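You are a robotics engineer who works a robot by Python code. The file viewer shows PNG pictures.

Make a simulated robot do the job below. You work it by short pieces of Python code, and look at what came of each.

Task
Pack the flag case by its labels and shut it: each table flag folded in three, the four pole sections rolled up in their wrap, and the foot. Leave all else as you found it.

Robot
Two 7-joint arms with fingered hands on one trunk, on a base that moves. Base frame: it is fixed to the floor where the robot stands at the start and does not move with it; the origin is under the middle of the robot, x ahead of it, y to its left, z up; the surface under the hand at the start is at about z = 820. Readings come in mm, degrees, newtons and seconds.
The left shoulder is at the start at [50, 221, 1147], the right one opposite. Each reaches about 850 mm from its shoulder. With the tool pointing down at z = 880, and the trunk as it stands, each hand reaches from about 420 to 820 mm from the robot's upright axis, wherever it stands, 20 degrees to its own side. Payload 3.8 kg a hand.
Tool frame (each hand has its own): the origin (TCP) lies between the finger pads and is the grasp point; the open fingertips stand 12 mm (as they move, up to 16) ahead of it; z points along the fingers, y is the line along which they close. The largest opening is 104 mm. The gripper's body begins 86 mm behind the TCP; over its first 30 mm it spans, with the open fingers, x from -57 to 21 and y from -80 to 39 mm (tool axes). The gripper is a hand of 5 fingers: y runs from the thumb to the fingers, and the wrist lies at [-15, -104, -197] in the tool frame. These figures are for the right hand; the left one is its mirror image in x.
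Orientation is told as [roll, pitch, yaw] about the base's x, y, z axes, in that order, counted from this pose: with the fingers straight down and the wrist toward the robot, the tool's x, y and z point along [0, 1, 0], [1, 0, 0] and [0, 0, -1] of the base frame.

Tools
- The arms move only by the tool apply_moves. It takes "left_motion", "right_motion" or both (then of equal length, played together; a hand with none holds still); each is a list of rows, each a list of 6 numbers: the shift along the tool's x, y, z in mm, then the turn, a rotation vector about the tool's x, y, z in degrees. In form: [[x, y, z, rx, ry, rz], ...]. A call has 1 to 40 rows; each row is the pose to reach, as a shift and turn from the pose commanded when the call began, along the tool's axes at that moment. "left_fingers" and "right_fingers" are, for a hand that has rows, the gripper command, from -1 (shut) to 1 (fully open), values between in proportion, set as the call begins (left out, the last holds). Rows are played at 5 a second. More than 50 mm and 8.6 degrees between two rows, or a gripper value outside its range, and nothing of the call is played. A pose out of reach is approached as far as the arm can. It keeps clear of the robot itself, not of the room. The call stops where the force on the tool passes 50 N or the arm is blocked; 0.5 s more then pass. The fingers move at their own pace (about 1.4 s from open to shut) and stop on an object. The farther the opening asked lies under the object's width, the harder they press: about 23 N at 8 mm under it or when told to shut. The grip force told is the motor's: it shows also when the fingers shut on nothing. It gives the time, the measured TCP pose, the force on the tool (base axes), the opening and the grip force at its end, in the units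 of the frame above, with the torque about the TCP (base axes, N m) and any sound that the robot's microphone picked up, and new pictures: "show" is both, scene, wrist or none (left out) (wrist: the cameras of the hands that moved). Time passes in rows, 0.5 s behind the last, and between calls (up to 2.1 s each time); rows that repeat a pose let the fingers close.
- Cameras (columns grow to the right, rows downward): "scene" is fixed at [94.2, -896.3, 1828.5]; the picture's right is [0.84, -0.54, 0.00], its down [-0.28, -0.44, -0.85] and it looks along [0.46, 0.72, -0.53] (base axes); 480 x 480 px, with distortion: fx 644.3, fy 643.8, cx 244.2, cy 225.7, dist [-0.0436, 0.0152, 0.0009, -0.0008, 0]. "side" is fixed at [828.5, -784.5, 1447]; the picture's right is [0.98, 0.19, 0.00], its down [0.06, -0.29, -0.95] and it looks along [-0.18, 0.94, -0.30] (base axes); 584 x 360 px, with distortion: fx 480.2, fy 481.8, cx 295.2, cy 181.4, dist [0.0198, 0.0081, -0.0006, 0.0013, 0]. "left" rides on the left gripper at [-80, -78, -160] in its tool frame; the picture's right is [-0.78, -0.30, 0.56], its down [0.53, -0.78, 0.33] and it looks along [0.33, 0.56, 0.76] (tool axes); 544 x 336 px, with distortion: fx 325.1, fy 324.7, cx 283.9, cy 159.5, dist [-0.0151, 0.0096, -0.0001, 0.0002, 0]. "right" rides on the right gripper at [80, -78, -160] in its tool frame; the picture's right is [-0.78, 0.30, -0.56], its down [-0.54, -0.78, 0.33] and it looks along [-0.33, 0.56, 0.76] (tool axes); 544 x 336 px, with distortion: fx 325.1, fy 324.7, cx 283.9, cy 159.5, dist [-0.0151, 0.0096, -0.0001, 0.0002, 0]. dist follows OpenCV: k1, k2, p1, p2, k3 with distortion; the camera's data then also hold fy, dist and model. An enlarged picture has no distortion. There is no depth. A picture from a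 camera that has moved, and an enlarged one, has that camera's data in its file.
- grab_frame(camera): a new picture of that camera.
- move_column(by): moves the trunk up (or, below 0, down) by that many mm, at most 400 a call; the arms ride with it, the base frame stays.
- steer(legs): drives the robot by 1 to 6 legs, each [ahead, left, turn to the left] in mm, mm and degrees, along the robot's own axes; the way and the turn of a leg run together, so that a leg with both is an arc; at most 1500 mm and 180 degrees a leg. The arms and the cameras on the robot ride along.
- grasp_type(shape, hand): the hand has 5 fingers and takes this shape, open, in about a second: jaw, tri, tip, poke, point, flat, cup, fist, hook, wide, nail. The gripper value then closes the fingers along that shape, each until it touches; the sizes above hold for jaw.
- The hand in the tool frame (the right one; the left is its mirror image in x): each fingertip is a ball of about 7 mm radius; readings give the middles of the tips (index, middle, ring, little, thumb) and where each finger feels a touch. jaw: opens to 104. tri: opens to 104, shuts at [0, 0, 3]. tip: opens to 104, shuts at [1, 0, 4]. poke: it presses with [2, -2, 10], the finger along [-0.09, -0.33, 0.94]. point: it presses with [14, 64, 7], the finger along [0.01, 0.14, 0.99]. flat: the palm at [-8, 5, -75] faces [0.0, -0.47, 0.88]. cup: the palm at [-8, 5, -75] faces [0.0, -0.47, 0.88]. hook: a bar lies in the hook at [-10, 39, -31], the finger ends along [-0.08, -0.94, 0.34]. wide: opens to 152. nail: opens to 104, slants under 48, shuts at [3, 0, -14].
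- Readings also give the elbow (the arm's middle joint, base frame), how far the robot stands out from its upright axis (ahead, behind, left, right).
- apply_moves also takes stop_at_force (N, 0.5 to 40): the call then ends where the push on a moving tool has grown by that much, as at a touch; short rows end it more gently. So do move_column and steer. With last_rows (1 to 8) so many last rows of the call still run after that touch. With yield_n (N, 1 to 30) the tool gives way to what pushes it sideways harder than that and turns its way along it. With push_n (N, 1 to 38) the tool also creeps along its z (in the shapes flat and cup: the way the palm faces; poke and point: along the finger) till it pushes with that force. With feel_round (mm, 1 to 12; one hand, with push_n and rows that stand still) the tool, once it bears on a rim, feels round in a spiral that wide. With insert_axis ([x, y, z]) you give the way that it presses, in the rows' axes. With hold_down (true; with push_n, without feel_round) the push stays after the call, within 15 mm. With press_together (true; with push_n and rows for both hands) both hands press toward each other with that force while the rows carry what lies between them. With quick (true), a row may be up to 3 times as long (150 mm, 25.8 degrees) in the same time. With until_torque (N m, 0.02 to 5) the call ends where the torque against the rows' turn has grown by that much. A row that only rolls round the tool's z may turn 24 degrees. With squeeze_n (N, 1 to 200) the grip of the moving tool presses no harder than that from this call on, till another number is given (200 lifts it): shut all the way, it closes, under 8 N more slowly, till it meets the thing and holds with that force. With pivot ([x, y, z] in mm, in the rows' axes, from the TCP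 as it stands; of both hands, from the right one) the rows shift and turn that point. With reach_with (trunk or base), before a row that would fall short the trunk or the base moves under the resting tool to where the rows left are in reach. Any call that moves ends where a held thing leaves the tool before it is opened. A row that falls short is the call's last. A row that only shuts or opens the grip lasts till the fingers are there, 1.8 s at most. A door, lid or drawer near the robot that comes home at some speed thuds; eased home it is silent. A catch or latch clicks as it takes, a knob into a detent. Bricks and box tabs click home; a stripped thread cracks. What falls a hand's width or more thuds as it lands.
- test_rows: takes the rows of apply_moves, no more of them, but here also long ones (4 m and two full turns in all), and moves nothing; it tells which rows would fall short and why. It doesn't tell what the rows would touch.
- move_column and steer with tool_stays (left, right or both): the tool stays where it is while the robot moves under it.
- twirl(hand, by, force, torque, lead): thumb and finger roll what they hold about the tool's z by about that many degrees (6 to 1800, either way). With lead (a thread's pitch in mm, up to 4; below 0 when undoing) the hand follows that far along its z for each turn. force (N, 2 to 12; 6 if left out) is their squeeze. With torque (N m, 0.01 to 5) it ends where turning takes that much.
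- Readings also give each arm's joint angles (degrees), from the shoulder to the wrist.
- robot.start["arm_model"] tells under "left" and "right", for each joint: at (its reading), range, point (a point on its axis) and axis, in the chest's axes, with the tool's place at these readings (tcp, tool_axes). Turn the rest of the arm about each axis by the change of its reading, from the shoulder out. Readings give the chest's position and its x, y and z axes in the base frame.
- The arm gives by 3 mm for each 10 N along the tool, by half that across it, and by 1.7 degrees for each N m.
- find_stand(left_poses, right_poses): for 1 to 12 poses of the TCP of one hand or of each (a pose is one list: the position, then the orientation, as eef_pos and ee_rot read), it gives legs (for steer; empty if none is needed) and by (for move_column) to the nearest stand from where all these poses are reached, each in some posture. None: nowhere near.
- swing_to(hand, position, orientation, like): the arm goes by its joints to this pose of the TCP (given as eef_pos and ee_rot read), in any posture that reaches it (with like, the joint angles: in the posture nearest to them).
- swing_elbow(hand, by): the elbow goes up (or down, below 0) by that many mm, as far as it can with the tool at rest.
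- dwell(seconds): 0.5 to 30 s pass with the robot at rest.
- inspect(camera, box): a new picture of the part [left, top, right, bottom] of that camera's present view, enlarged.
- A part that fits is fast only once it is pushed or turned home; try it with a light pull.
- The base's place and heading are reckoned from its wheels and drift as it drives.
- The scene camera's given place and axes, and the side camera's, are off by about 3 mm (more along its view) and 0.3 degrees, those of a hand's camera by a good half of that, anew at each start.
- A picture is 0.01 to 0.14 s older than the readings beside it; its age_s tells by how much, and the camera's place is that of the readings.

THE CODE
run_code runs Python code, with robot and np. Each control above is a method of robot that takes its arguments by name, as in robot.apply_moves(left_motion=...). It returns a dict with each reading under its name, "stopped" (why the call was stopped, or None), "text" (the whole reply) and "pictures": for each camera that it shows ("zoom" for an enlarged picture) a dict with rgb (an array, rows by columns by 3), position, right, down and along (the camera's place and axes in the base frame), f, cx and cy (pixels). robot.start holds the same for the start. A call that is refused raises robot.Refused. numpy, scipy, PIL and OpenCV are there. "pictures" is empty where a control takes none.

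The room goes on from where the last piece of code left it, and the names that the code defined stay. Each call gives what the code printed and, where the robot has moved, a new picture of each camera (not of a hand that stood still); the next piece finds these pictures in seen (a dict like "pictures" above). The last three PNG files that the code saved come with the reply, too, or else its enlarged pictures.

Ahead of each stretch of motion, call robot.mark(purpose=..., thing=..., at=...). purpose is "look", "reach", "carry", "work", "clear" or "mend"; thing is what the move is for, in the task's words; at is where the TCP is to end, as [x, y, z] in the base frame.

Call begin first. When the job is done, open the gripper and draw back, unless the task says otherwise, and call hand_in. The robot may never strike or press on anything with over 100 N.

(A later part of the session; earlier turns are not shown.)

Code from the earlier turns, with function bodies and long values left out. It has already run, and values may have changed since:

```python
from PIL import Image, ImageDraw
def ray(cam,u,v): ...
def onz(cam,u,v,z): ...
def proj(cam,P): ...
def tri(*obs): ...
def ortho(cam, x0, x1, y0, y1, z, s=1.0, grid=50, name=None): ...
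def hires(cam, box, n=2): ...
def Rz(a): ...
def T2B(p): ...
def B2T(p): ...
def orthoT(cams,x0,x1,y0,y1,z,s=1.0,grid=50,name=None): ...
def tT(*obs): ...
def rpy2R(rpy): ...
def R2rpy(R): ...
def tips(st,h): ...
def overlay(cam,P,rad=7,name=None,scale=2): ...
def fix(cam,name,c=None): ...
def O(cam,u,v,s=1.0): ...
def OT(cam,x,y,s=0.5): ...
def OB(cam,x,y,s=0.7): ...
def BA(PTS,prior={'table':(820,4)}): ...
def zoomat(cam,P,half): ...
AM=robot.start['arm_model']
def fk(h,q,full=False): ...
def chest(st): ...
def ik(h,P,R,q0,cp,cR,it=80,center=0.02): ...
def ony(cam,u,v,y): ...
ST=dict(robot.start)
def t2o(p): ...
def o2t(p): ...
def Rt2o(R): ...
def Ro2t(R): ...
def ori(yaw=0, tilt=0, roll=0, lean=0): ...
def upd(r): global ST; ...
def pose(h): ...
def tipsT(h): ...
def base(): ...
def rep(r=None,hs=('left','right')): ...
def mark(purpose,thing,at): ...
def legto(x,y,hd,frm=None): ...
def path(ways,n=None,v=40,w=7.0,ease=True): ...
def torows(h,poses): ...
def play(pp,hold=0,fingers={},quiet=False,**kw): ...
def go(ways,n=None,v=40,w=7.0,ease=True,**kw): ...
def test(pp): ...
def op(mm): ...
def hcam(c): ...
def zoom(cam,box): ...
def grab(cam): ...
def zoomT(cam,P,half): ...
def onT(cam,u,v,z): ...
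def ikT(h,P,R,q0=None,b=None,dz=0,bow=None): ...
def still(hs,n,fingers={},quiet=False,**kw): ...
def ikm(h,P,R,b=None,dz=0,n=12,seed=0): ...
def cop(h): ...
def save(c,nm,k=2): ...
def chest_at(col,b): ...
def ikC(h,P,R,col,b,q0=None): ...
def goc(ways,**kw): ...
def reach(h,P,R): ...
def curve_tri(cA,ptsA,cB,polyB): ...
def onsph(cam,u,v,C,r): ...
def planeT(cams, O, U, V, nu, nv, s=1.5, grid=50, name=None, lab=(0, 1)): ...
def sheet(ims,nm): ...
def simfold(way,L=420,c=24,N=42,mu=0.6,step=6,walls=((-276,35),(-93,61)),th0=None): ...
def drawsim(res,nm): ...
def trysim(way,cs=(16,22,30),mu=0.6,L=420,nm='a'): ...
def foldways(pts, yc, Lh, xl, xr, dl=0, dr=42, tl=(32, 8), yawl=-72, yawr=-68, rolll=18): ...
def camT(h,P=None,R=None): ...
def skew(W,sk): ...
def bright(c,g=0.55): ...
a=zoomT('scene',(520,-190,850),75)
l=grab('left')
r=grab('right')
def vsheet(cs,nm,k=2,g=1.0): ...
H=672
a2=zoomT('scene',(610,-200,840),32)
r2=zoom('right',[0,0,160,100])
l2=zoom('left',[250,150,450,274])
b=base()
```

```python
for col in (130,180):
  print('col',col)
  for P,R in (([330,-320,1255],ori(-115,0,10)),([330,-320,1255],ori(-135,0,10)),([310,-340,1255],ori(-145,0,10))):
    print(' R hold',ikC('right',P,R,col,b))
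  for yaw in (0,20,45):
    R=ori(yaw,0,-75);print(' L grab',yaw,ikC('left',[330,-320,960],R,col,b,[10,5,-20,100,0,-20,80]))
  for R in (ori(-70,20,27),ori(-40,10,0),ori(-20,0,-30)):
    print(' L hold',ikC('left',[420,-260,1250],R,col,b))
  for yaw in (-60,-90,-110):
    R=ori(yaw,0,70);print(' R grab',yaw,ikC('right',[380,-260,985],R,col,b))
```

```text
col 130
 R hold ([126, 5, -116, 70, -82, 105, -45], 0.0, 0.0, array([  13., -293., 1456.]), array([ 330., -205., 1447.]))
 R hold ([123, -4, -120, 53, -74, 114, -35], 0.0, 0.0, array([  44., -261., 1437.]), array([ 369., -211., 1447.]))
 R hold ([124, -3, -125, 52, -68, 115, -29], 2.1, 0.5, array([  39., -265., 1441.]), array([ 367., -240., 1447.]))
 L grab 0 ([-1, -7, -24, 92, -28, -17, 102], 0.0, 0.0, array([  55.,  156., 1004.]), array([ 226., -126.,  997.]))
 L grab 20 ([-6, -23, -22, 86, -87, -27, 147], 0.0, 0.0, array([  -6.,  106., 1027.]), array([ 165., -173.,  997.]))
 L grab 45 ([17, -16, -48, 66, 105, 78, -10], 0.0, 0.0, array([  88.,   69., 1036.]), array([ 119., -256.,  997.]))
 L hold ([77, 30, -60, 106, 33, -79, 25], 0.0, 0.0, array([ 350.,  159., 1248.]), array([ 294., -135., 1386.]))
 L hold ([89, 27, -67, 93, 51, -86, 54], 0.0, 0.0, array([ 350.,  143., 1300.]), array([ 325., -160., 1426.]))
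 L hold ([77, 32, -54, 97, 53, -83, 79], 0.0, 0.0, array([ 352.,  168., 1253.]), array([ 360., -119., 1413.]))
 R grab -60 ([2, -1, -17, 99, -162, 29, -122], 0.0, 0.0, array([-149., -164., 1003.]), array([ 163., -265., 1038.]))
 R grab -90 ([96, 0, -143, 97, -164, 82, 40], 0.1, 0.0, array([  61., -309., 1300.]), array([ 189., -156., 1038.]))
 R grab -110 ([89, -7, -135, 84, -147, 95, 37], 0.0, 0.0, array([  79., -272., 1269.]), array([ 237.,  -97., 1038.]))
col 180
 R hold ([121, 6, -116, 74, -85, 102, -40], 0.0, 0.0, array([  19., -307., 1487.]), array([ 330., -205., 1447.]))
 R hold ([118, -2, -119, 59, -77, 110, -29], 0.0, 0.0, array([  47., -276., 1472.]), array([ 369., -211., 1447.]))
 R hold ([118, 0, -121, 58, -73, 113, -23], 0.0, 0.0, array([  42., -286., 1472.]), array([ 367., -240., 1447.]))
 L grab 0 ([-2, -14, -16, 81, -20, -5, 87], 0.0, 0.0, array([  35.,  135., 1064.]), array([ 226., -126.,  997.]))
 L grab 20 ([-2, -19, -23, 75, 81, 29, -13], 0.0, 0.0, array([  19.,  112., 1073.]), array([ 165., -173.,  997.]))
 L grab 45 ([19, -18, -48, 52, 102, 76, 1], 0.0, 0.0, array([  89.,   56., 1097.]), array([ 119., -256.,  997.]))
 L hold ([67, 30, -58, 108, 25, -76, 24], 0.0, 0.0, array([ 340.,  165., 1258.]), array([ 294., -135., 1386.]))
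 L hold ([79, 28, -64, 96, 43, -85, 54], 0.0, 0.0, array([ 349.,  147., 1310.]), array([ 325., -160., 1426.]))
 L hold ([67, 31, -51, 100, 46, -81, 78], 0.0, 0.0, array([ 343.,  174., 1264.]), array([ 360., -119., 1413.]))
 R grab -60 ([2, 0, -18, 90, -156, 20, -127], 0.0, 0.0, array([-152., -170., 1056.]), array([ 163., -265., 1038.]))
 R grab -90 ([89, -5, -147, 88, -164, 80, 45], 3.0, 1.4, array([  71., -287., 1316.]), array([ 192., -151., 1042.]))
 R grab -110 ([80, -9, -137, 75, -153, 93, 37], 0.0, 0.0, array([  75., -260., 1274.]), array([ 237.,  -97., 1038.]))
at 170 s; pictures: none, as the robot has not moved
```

```python
mark('mend','orange flag',[330,-320,1255])
r_=upd(robot.move_column(by=150)); rep(r_)
W={'right':[([400,-225,1130],ori(-82,0,3)),([365,-275,1215],ori(-100,0,7)),([330,-320,1255],ori(-115,0,10))],
   'left':[([560,-90,1040],ori(-50,0,-20)),([420,-40,1020],ori(-20,0,-48)),([310,-100,995],ori(5,0,-70))]}
pp=path(W,v=32,w=6.5)
for (p,R),(q,S) in list(zip(pp['left'],pp['right']))[::2]:
    print(p.round(),q.round(),round(np.linalg.norm(camT('left',p,R)-camT('right',q,S))))
test(pp)
```

```text
left P [ 612.3 -209.3 1025.5] rpy [  0.6  -0.1 -72.8] F [0.0, -1.0, -0.4] w 0.0 g 22.7 q [69, 12, -24, 36, 48, -69, -37]
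right P [ 415.3 -207.1 1024.8] rpy [ -0.1   0.4 -73.1] F [0.6, 0.3, 0.3] w 0.0 g 23.0 q [97, -8, -108, 64, -112, 89, -68]
base [-72.7  33.7 -34.9] chest [ -88.2   45.1 1283.1] bow 1.7 t 172.2
[ 610. -199. 1027.] [ 415. -208. 1033.] 56
[ 595. -146. 1035.] [ 410. -213. 1075.] 57
[ 572. -103. 1040.] [ 403. -221. 1115.] 105
[ 543.  -78. 1039.] [ 395. -231. 1147.] 157
[ 502.  -58. 1034.] [ 386. -245. 1175.] 218
[ 457.  -44. 1026.] [ 375. -261. 1198.] 282
[ 414.  -40. 1019.] [ 363. -277. 1218.] 340
[ 373.  -52. 1011.] [ 351. -293. 1235.] 392
[ 334.  -79. 1001.] [ 338. -310. 1248.] 434
[ 310. -100.  995.] [ 330. -320. 1255.] 456
every row is in reach
left fingertips at the last pose, as now bent (base frame): [[325.0, -13.0, 1003.0], [316.0, -6.0, 987.0], [295.0, 54.0, 994.0], [291.0, 62.0, 985.0], [333.0, -3.0, 997.0]]
right fingertips at the last pose, as now bent (base frame): [[416.0, -214.0, 1256.0], [398.0, -216.0, 1251.0], [371.0, -205.0, 1317.0], [358.0, -202.0, 1320.0], [408.0, -211.0, 1256.0]]
at 172 s; pictures: scene, right, left, side
```

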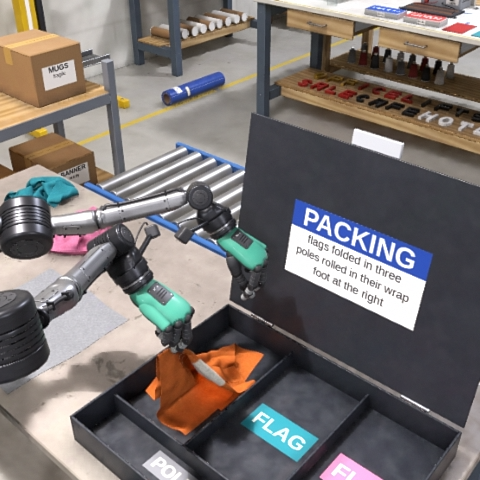

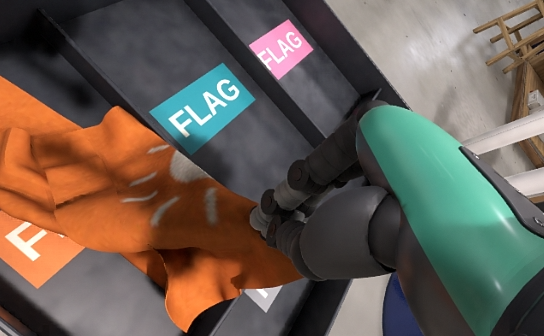

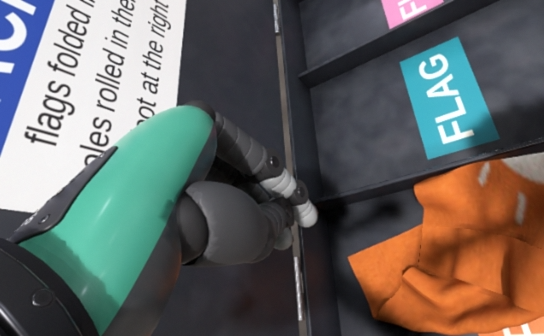

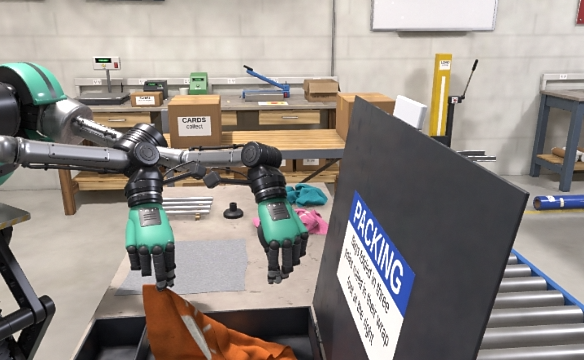

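```python
r_=play(pp,hold=2,fingers={'left':op(40)})
a=zoomT('scene',(330,-320,1060),110); save(a,'a')
b_=zoomT('side',(330,-320,1060),130); save(b_,'b')
l=grab('left'); r=grab('right'); vsheet([l,r],'c',g=.8)
```

```text
| left_mean force: [-0.42, -0.3, 0.07]
  | right_mean force: [-0.04, -0.34, -0.5]
  | left joints allow a turn about the tool's z of: [300.0, 0.0]
  | right joints allow a turn about the tool's z of: [40.0, -120.0]
right P [ 330.4 -319.5 1258. ] rpy [   9.9   -0.1 -115.2] F [0.7, 0.3, 0.2] w 0.0 g 23.2 q [126, 7, -110, 71, -86, 110, -44]
left P [309.9 -96.5 996.6] rpy [-70.2   0.    5. ] F [-0.2, 0.0, 0.1] w 39.7 g 0.0 q [-38, -4, -6, 136, 18, -25, 53]
base [-72.7  33.7 -34.9] chest [ -88.3   44.8 1284.5] bow 1.6 t 178.8
at 180 s; pictures: scene, right, left, side, a.png, b.png, c.png
```

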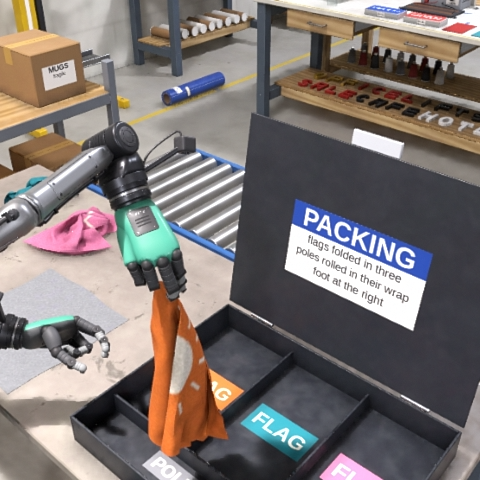

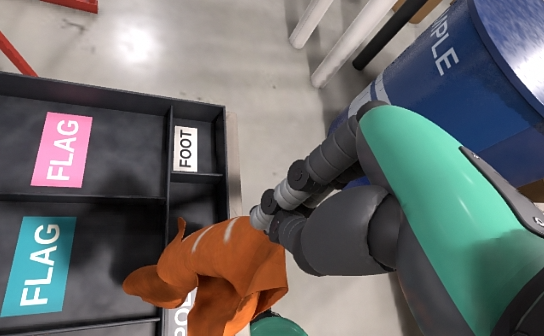

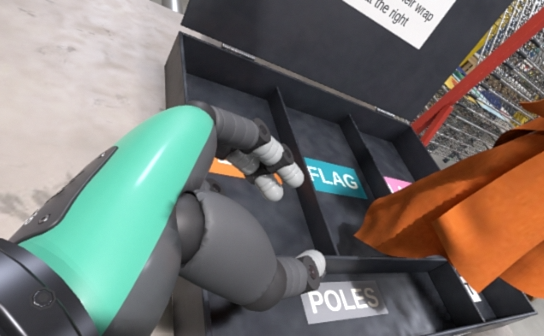

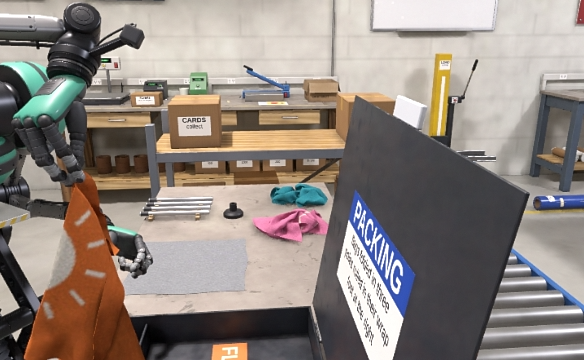

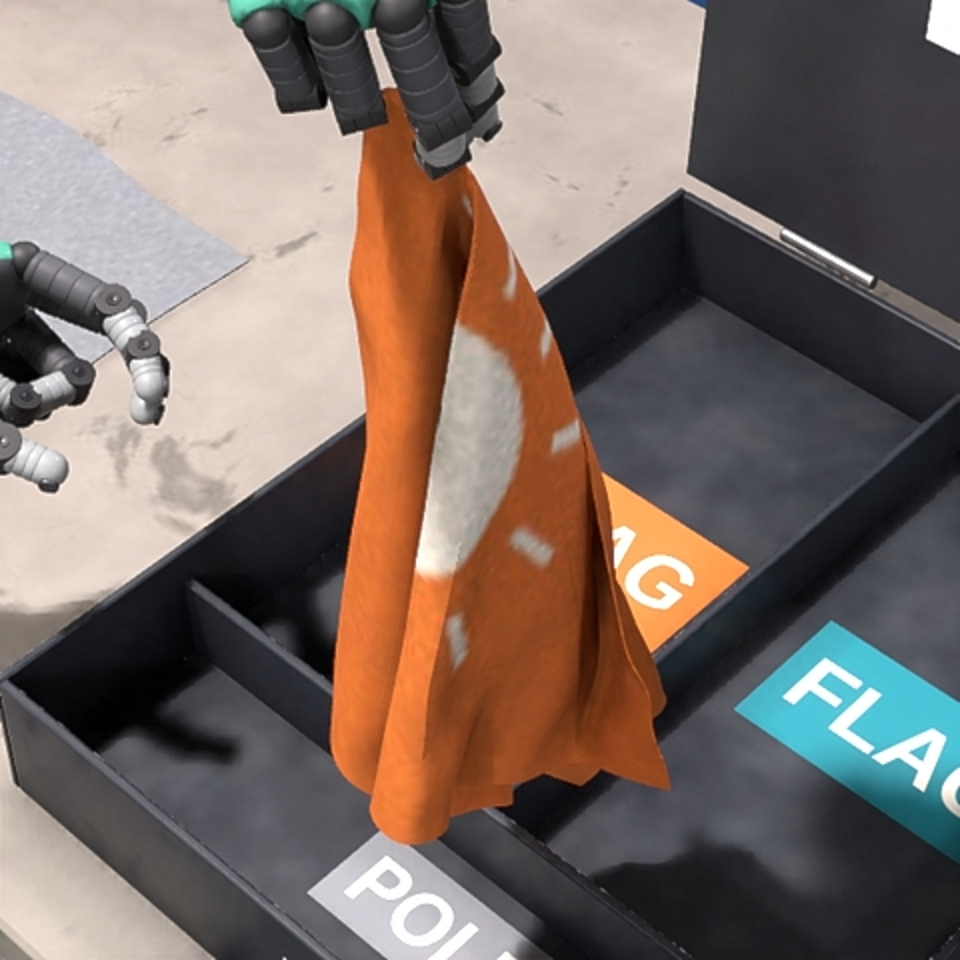

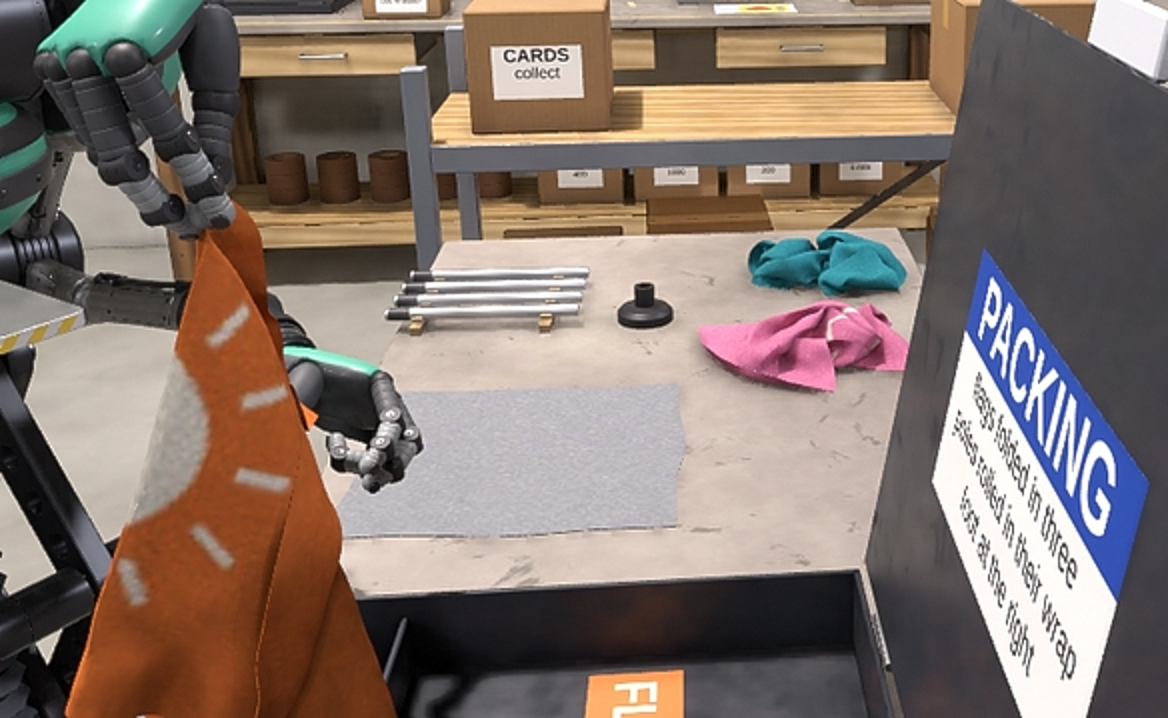

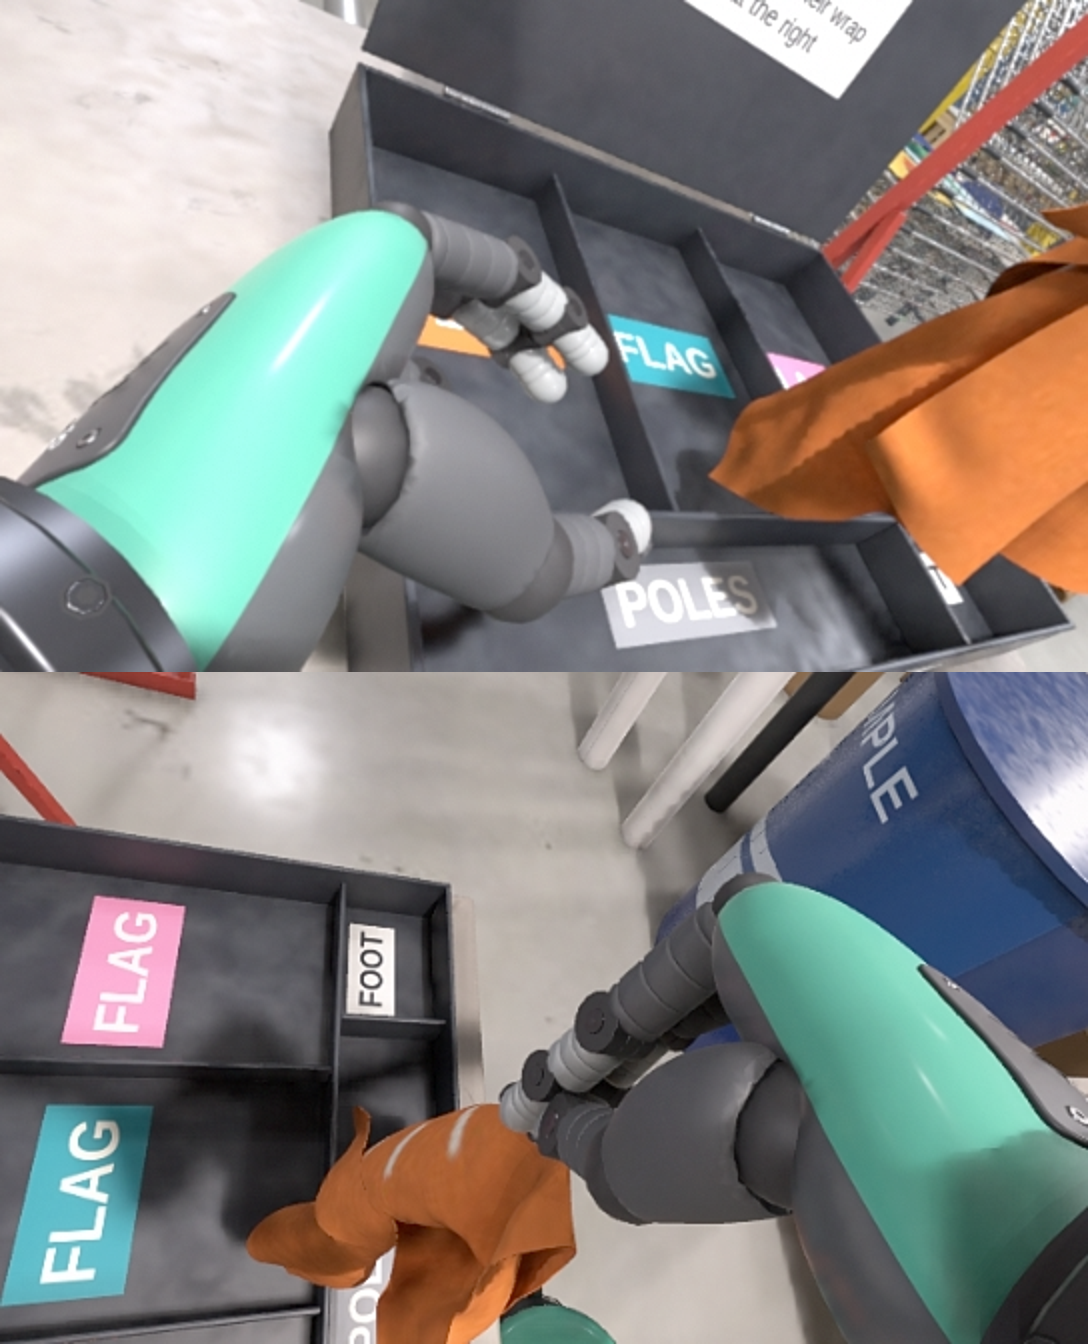

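```python
a=zoomT('scene',(340,-330,960),55); save(a,'a')
l2=zoom('left',[330,90,544,320]); save(bright(l2,.8),'b')
r2=zoom('right',[110,200,310,336]); save(bright(r2,.7),'c')
print(l2['rgb'].shape,r2['rgb'].shape)
```

```text
(333, 544, 3) (333, 544, 3)
at 182 s; pictures: a.png, b.png, c.png
```

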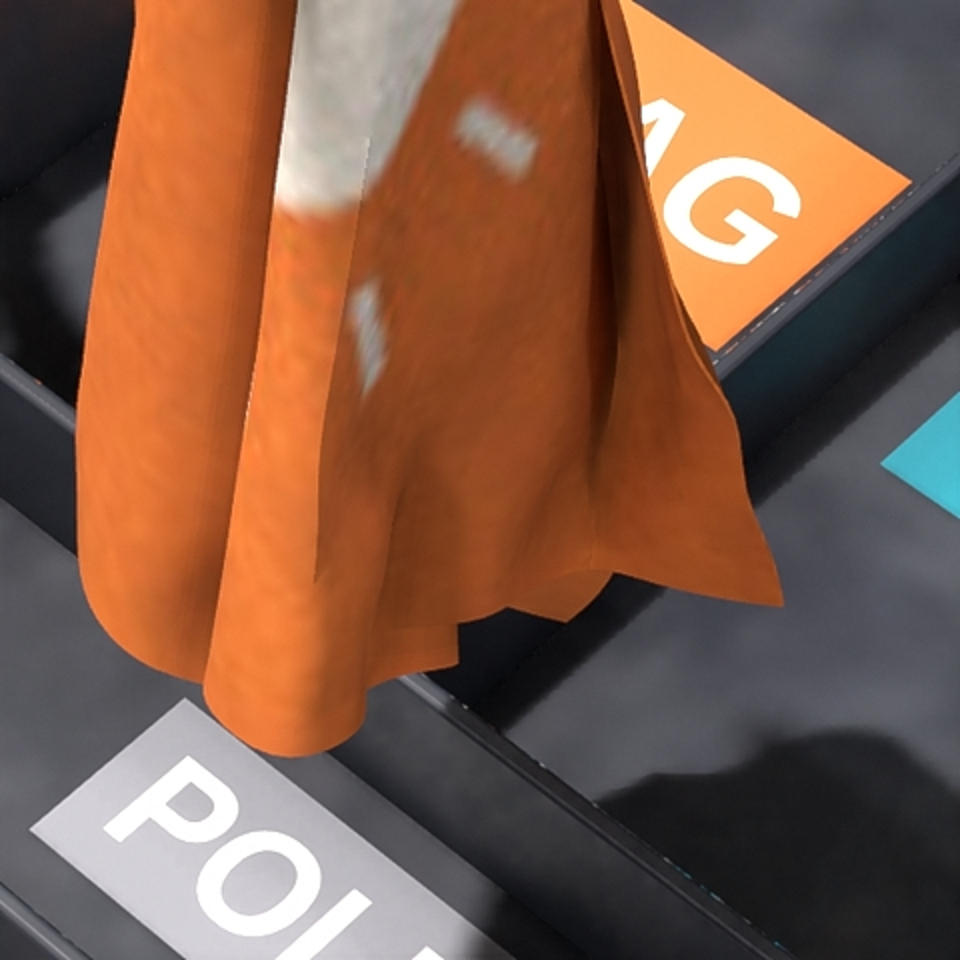

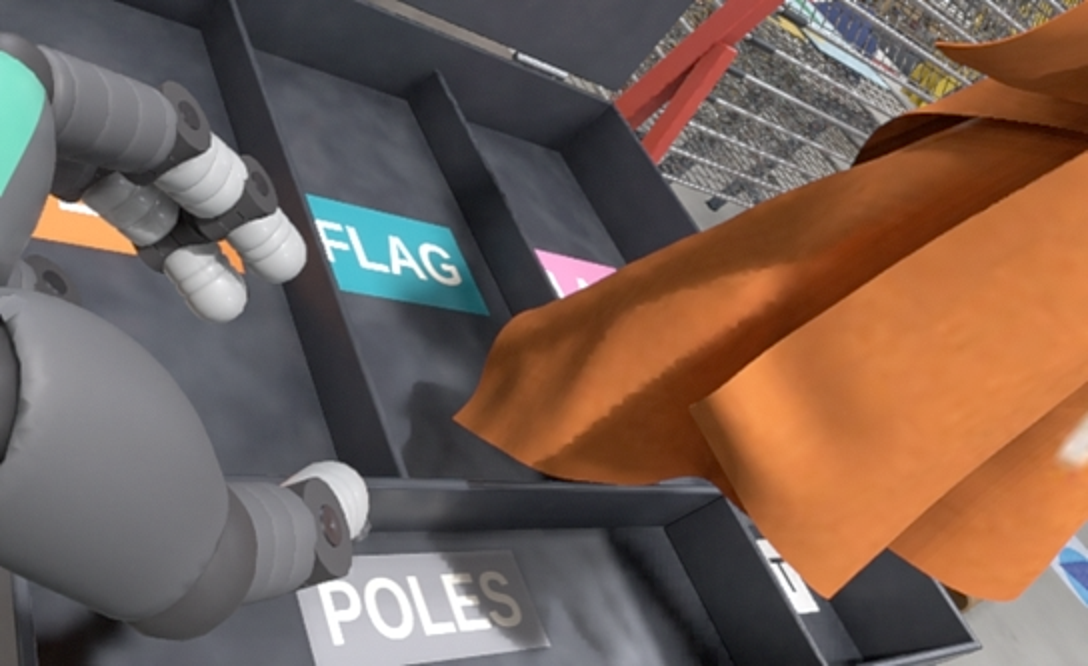

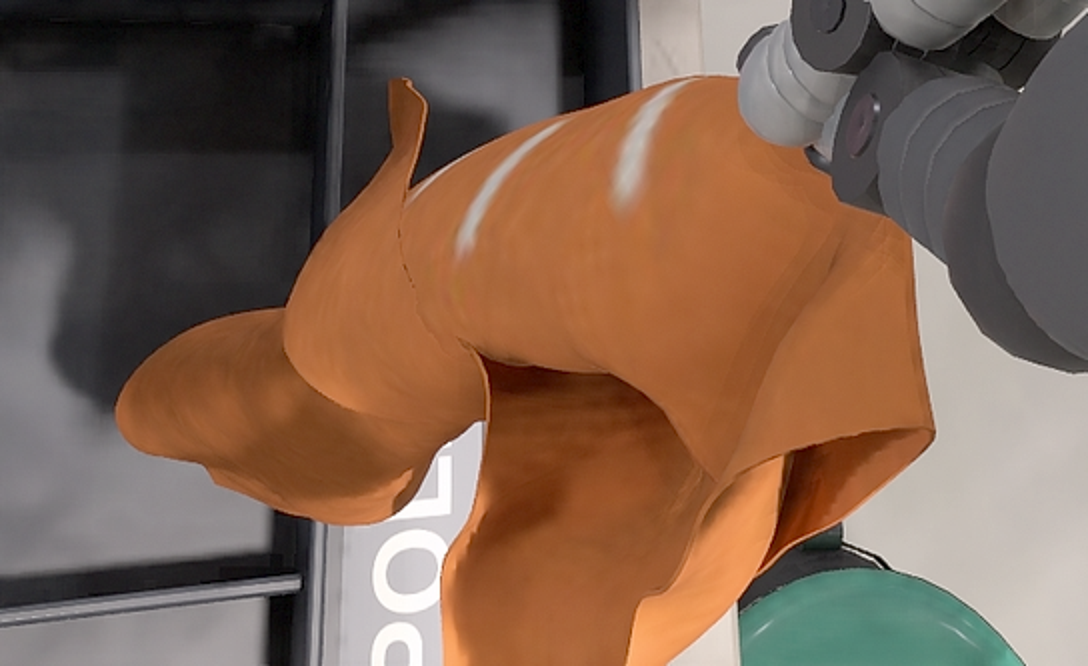

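```python
def t2(*obs): return tT(*[(c,u/2,v/2) for c,u,v in obs])
print('Bfar',t2((a,782,605),(r2,400,78)))
print('Afar',t2((a,567,622),(l2,453,418)),t2((a,567,622),(l2,453,418),(r2,215,478)))
print('A?',t2((a,458,662),(l2,691,406)),t2((a,458,662),(l2,828,598)))
print('Bnear',t2((b_,312,425),(l2,935,46)))
M=np.array([330,-320,1255.])
for nm,uv in (('Anear',(691,406)),('fold',(828,598))):
    print(nm,onsph(l2,uv[0]/2,uv[1]/2,M,260))
```

```text
Bfar (array([ 345.9, -402.8,  982.5]), [1.6, 1.6])
Afar (array([ 380.5, -309.9,  872.8]), [0.4, 0.4]) (array([ 379.7, -309.3,  873.2]), [1.0, 0.9, 1.3])
A? (array([ 330.4, -343.5,  952. ]), [14.0, 14.0]) (array([ 284.5, -361.7,  967.8]), [18.9, 18.9])
Bnear (array([ 352.8, -251.2, 1106.6]), [3.9, 3.9])
Anear None
fold None
at 182 s; pictures: none, as the robot has not moved
```

```python
pS=[(215,478),(250,497),(290,514),(350,525),(390,518),(412,500),(425,470),(450,435)]
for o in curve_tri(l2,[(480,437),(510,455),(540,471),(580,481),(640,485),(700,480)],r2,pS): print('short',o)
for o in curve_tri(a,[(540,614),(512,607)],l2,[(453,418),(510,455),(560,478),(640,485)]): print('short/scene',o)
for o in curve_tri(a,[(580,610),(595,595),(610,575)],l2,[(453,418),(478,385),(490,350),(515,317),(560,298)]): print('long/scene',o)
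for o in curve_tri(l2,[(470,397),(482,372),(495,340),(515,317)],r2,[(215,478),(205,465),(160,457),(125,440),(116,410),(140,365),(190,328),(280,308)]): print('long',o)
print('Anear',t2((l2,691,406),(r,380,1343-672)))
r3=zoom('right',[150,280,300,336]); save(bright(r3,.7),'a')
save(zoom('left',[340,180,440,270]),'b')
```

```text
short (array([ 361., -297.,  893.]), 0.0)
short (array([ 345., -291.,  907.]), 0.0)
short (array([ 334., -291.,  917.]), 0.0)
short (array([ 326., -301.,  925.]), 0.0)
short (array([ 319., -311.,  940.]), 2.2)
short (array([ 317., -312.,  960.]), 8.1)
short/scene (array([ 374., -308.,  879.]), 0.0)
short/scene (array([ 369., -305.,  883.]), 0.1)
long/scene (array([ 383., -312.,  875.]), 0.0)
long/scene (array([ 385., -313.,  879.]), 0.1)
long/scene (array([ 388., -315.,  884.]), 0.1)
long (array([ 385., -312.,  885.]), 0.0)
long (array([ 392., -313.,  895.]), 0.0)
long (array([ 403., -317.,  906.]), 0.0)
long (array([ 405., -317.,  921.]), 0.2)
Anear (array([ 323.1, -258.8,  995.2]), [8.5, 8.5])
at 182 s; pictures: a.png, b.png
```

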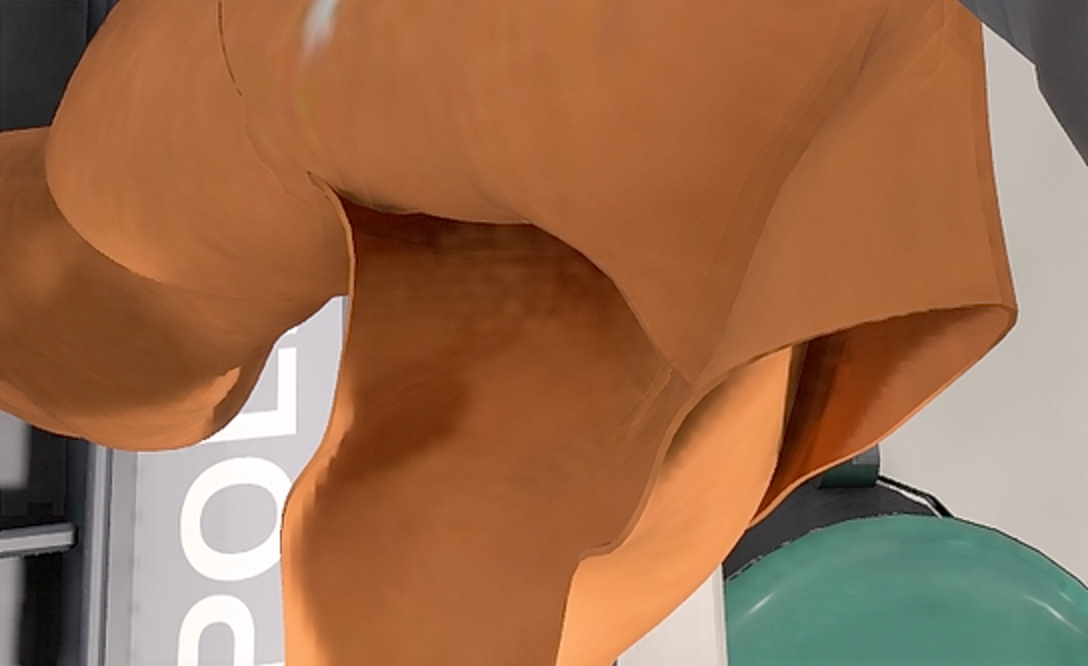

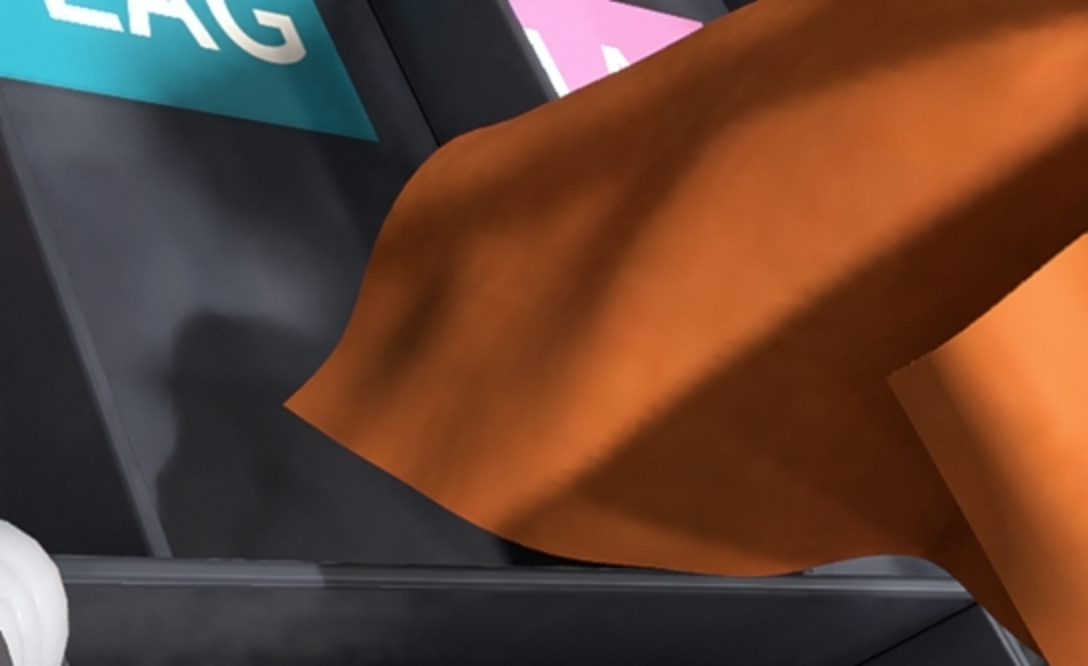

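```python
W={'right':[([325,-322,1290],ori(-128,0,10)),([320,-325,1320],ori(-140,0,10))],
   'left':[([305,-180,975],ori(18,0,-76)),([328,-263,956],ori(30,0,-82))]}
pp=path(W,v=25,w=5); test(pp)
print(ikT('right',*W['right'][-1]));print(ikT('left',*W['left'][-1]));print(ikT('left',[372,-338,953],ori(30,0,-82)))
```

```text
every row is in reach
left fingertips at the last pose, as now bent (base frame): [[411.0, -147.0, 963.0], [409.0, -145.0, 945.0], [342.0, -127.0, 938.0], [335.0, -123.0, 927.0], [371.0, -185.0, 954.0]]
right fingertips at the last pose, as now bent (base frame): [[407.0, -227.0, 1318.0], [390.0, -222.0, 1312.0], [369.0, -200.0, 1379.0], [359.0, -192.0, 1382.0], [397.0, -223.0, 1318.0]]
(array([ 133.5,  -10.1, -132.2,   42.7,  -60.2,  115. ,  -42.2]), np.float64(11.6), np.float64(3.0), array([  43.7, -227.9, 1458.2]))
(array([ -1.6,  -2.4, -40.6,  91.9,  94.9,  53. , -11. ]), np.float64(0.0), np.float64(0.0), array([ 57.6, 174.1, 991.7]))
(array([ 16.2,  -8.4, -42.4,  70.5,  99.4,  54.8,  -5.6]), np.float64(0.0), np.float64(0.0), array([ 111.3,   98.8, 1012.3]))
at 182 s; pictures: scene, side
```

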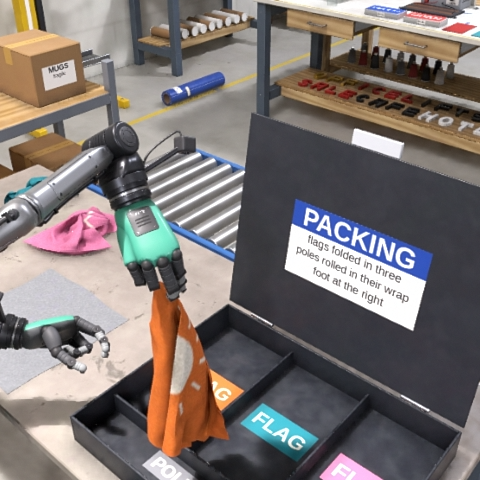

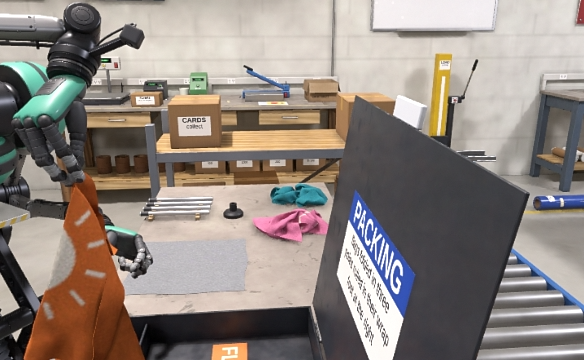

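```python
mark('mend','orange flag',[372,-338,953])
r_=play(pp,hold=3,fingers={'left':op(44)})
a=zoomT('scene',(360,-320,960),45); save(a,'a')
l=grab('left'); save(bright(l,.8),'b')
r2=zoom('right',[110,200,310,336]); save(bright(r2,.7),'c')
```

```text
| left_mean force: [0.5, 0.1, 0.28]
  | right_mean force: [-0.11, 0.07, -0.18]
  | left joints allow a turn about the tool's z of: [360.0, -40.0]
  | right joints allow a turn about the tool's z of: [0.0, -150.0]
right P [ 318.4 -325.2 1319.1] rpy [  10.1    0.1 -139.8] F [0.2, 0.2, -0.4] w 0.0 g 22.5 q [136, -12, -138, 44, -54, 115, -44]
left P [ 327.4 -264.8  955.1] rpy [-81.9  -0.3  29.9] F [-0.3, 0.0, 0.2] w 42.9 g 0.1 q [6, 4, -49, 91, -77, -62, 171]
base [-72.7  33.7 -34.9] chest [ -88.5   44.3 1284.3] bow 1.6 t 185.8
at 186 s; pictures: scene, right, left, side, a.png, b.png, c.png
```

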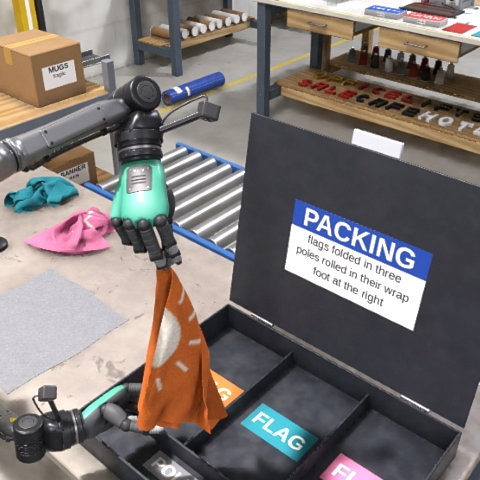

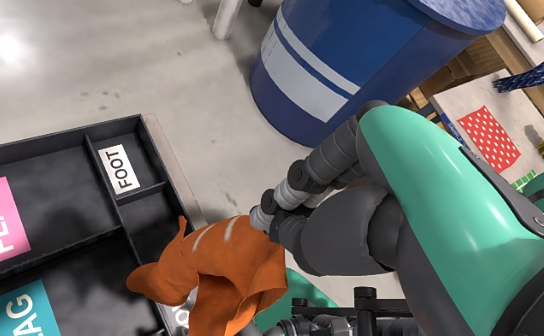

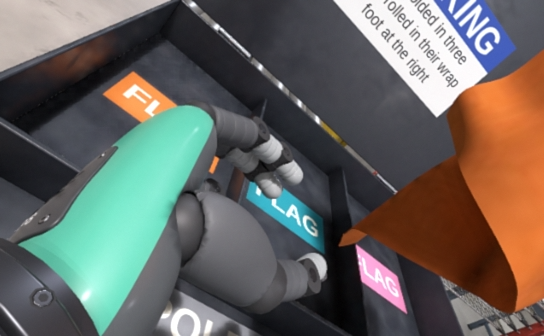

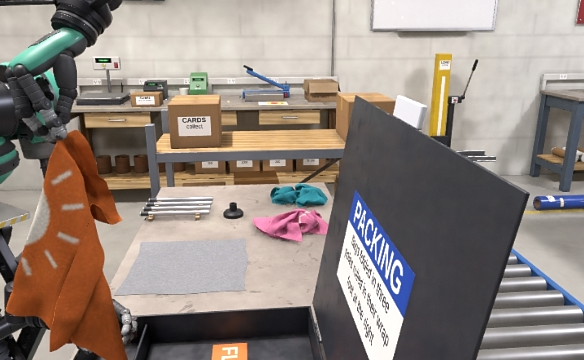

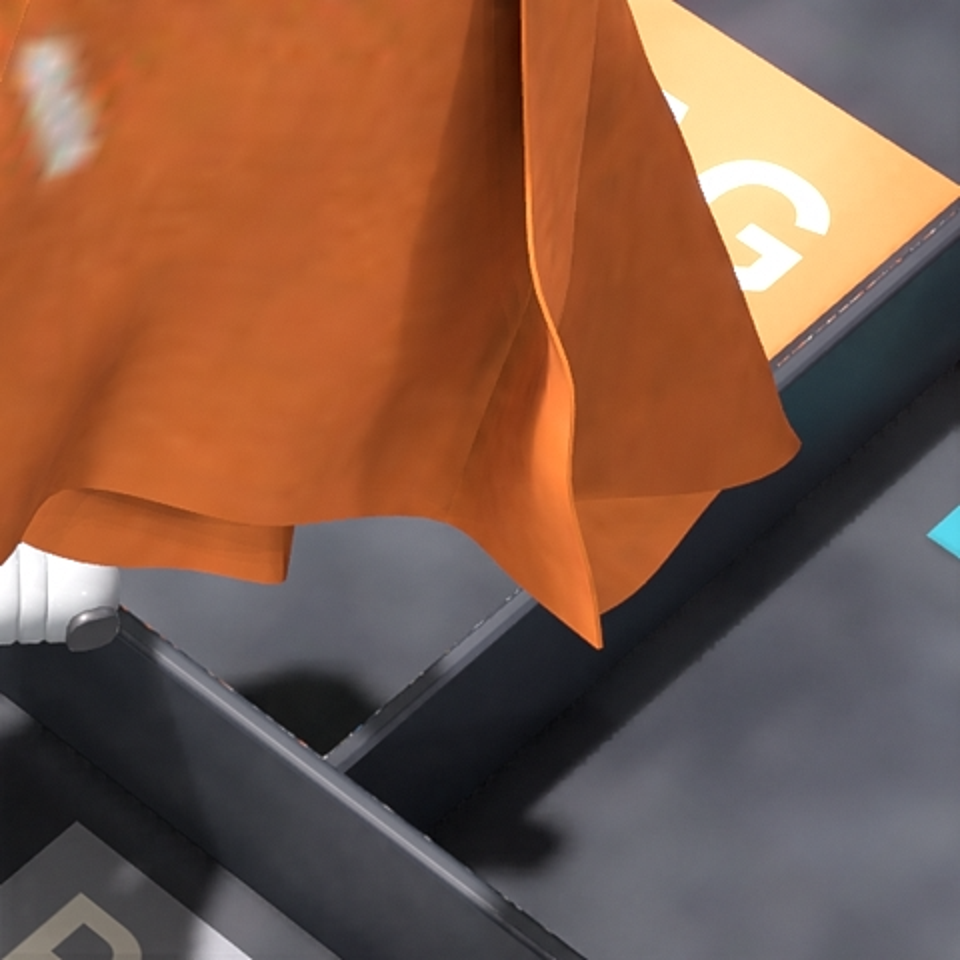

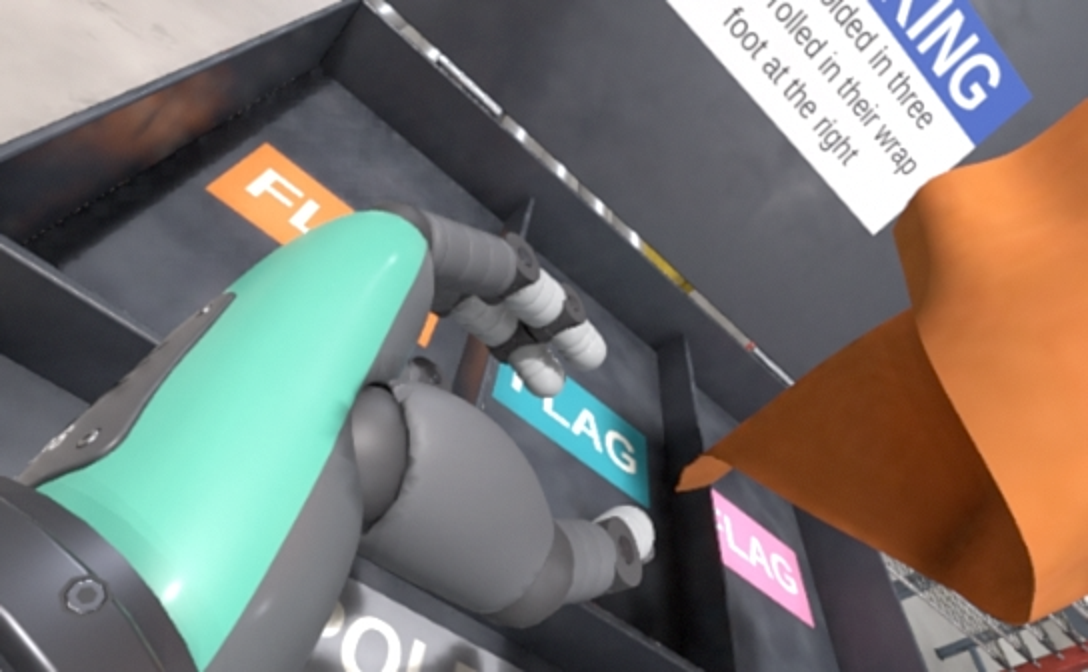

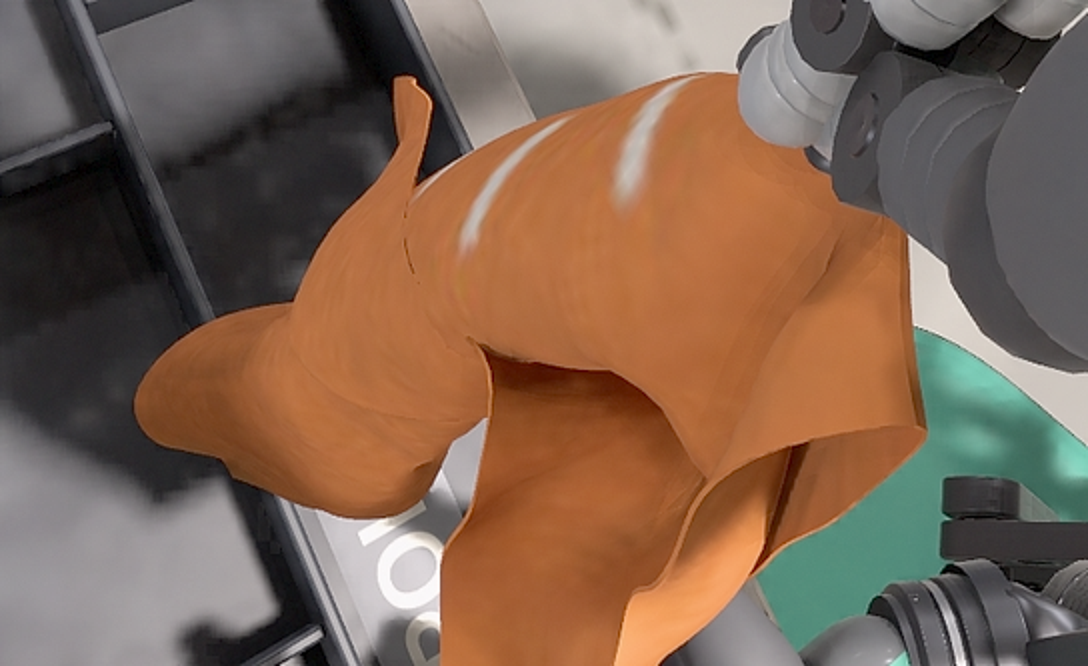

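```python
C,e=t2((l,676,490),(r2,232,472));print(C,e)
pS=[(232,472),(265,490),(300,508),(360,518),(400,510),(425,492),(438,465),(455,435)]
for o in curve_tri(l,[(695,489),(712,486),(735,470),(800,510),(900,565)],r2,pS): print('short',o)
for o in curve_tri(l,[(685,470),(705,452),(760,412)],r2,[(232,472),(222,458),(175,448),(140,425),(135,400),(160,355),(210,320),(290,303)]): print('long',o)
P,R=pose('left');print('in tool',R.T@(C-P))
save(bright(zoom('left',[300,190,420,280]),.8),'a')
```

```text
[ 366.4 -335.4  933.7] [0.2, 0.2]
short (array([ 326., -303.,  966.]), 0.0)
short (array([ 324., -304.,  972.]), 0.0)
short (array([ 325., -304.,  980.]), 0.0)
short (array([ 313., -315.,  991.]), 1.9)
short (array([ 306., -322., 1004.]), 14.2)
long (array([ 368., -333.,  942.]), 2.2)
long (array([ 369., -333.,  953.]), 2.6)
long (array([ 372., -332.,  980.]), 2.4)
in tool [ 9.8 -1.5 82.8]
at 186 s; pictures: a.png
```

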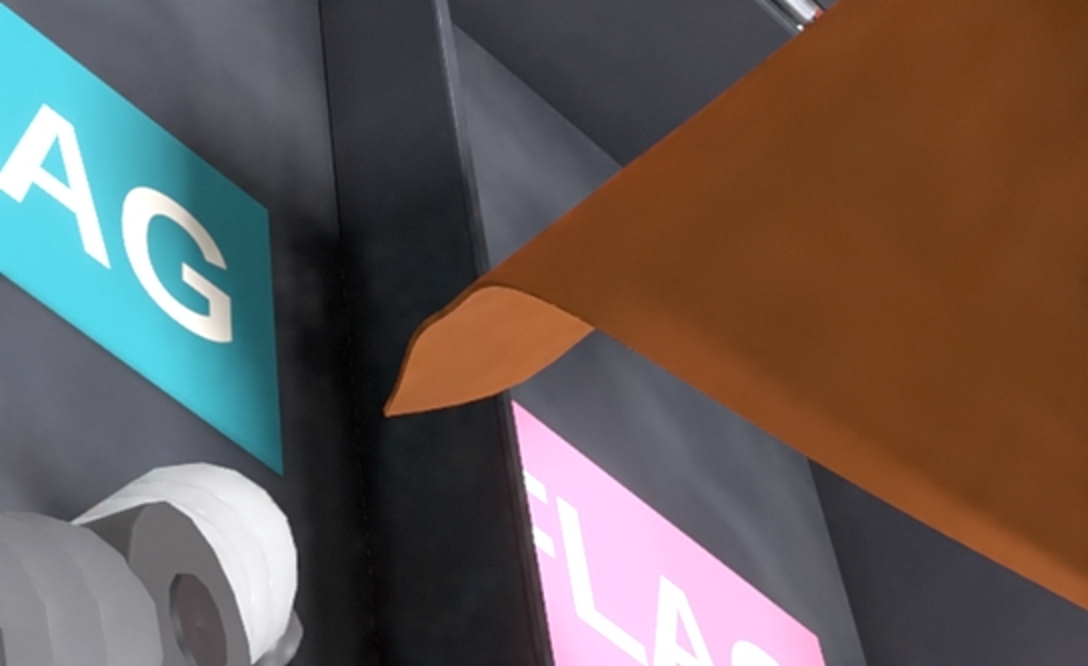

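```python
R=ori(30,0,-82)
r_=goc({'left':[([347,-300,949],R),([363.5,-330.5,955],R)]},v=20,hold=1)
if r_ is not None:
    r_=still(['left'],2,fingers={'left':-1})
l=grab('left'); save(bright(zoom('left',[200,120,420,290]),.8),'a')
save(zoomT('scene',(360,-320,960),45),'b')
```

```text
NOT PLAYED: left hand would fall short: row 5, 6 (row 5: the arm would meet the robot's body; short by 7.0 mm and 0.0 degrees; the last pose is in reach with the trunk moved by -50.0 mm; with reach_with the robot looks for a place from which the rows are in reach)
at 186 s; pictures: scene, side, a.png, b.png
```

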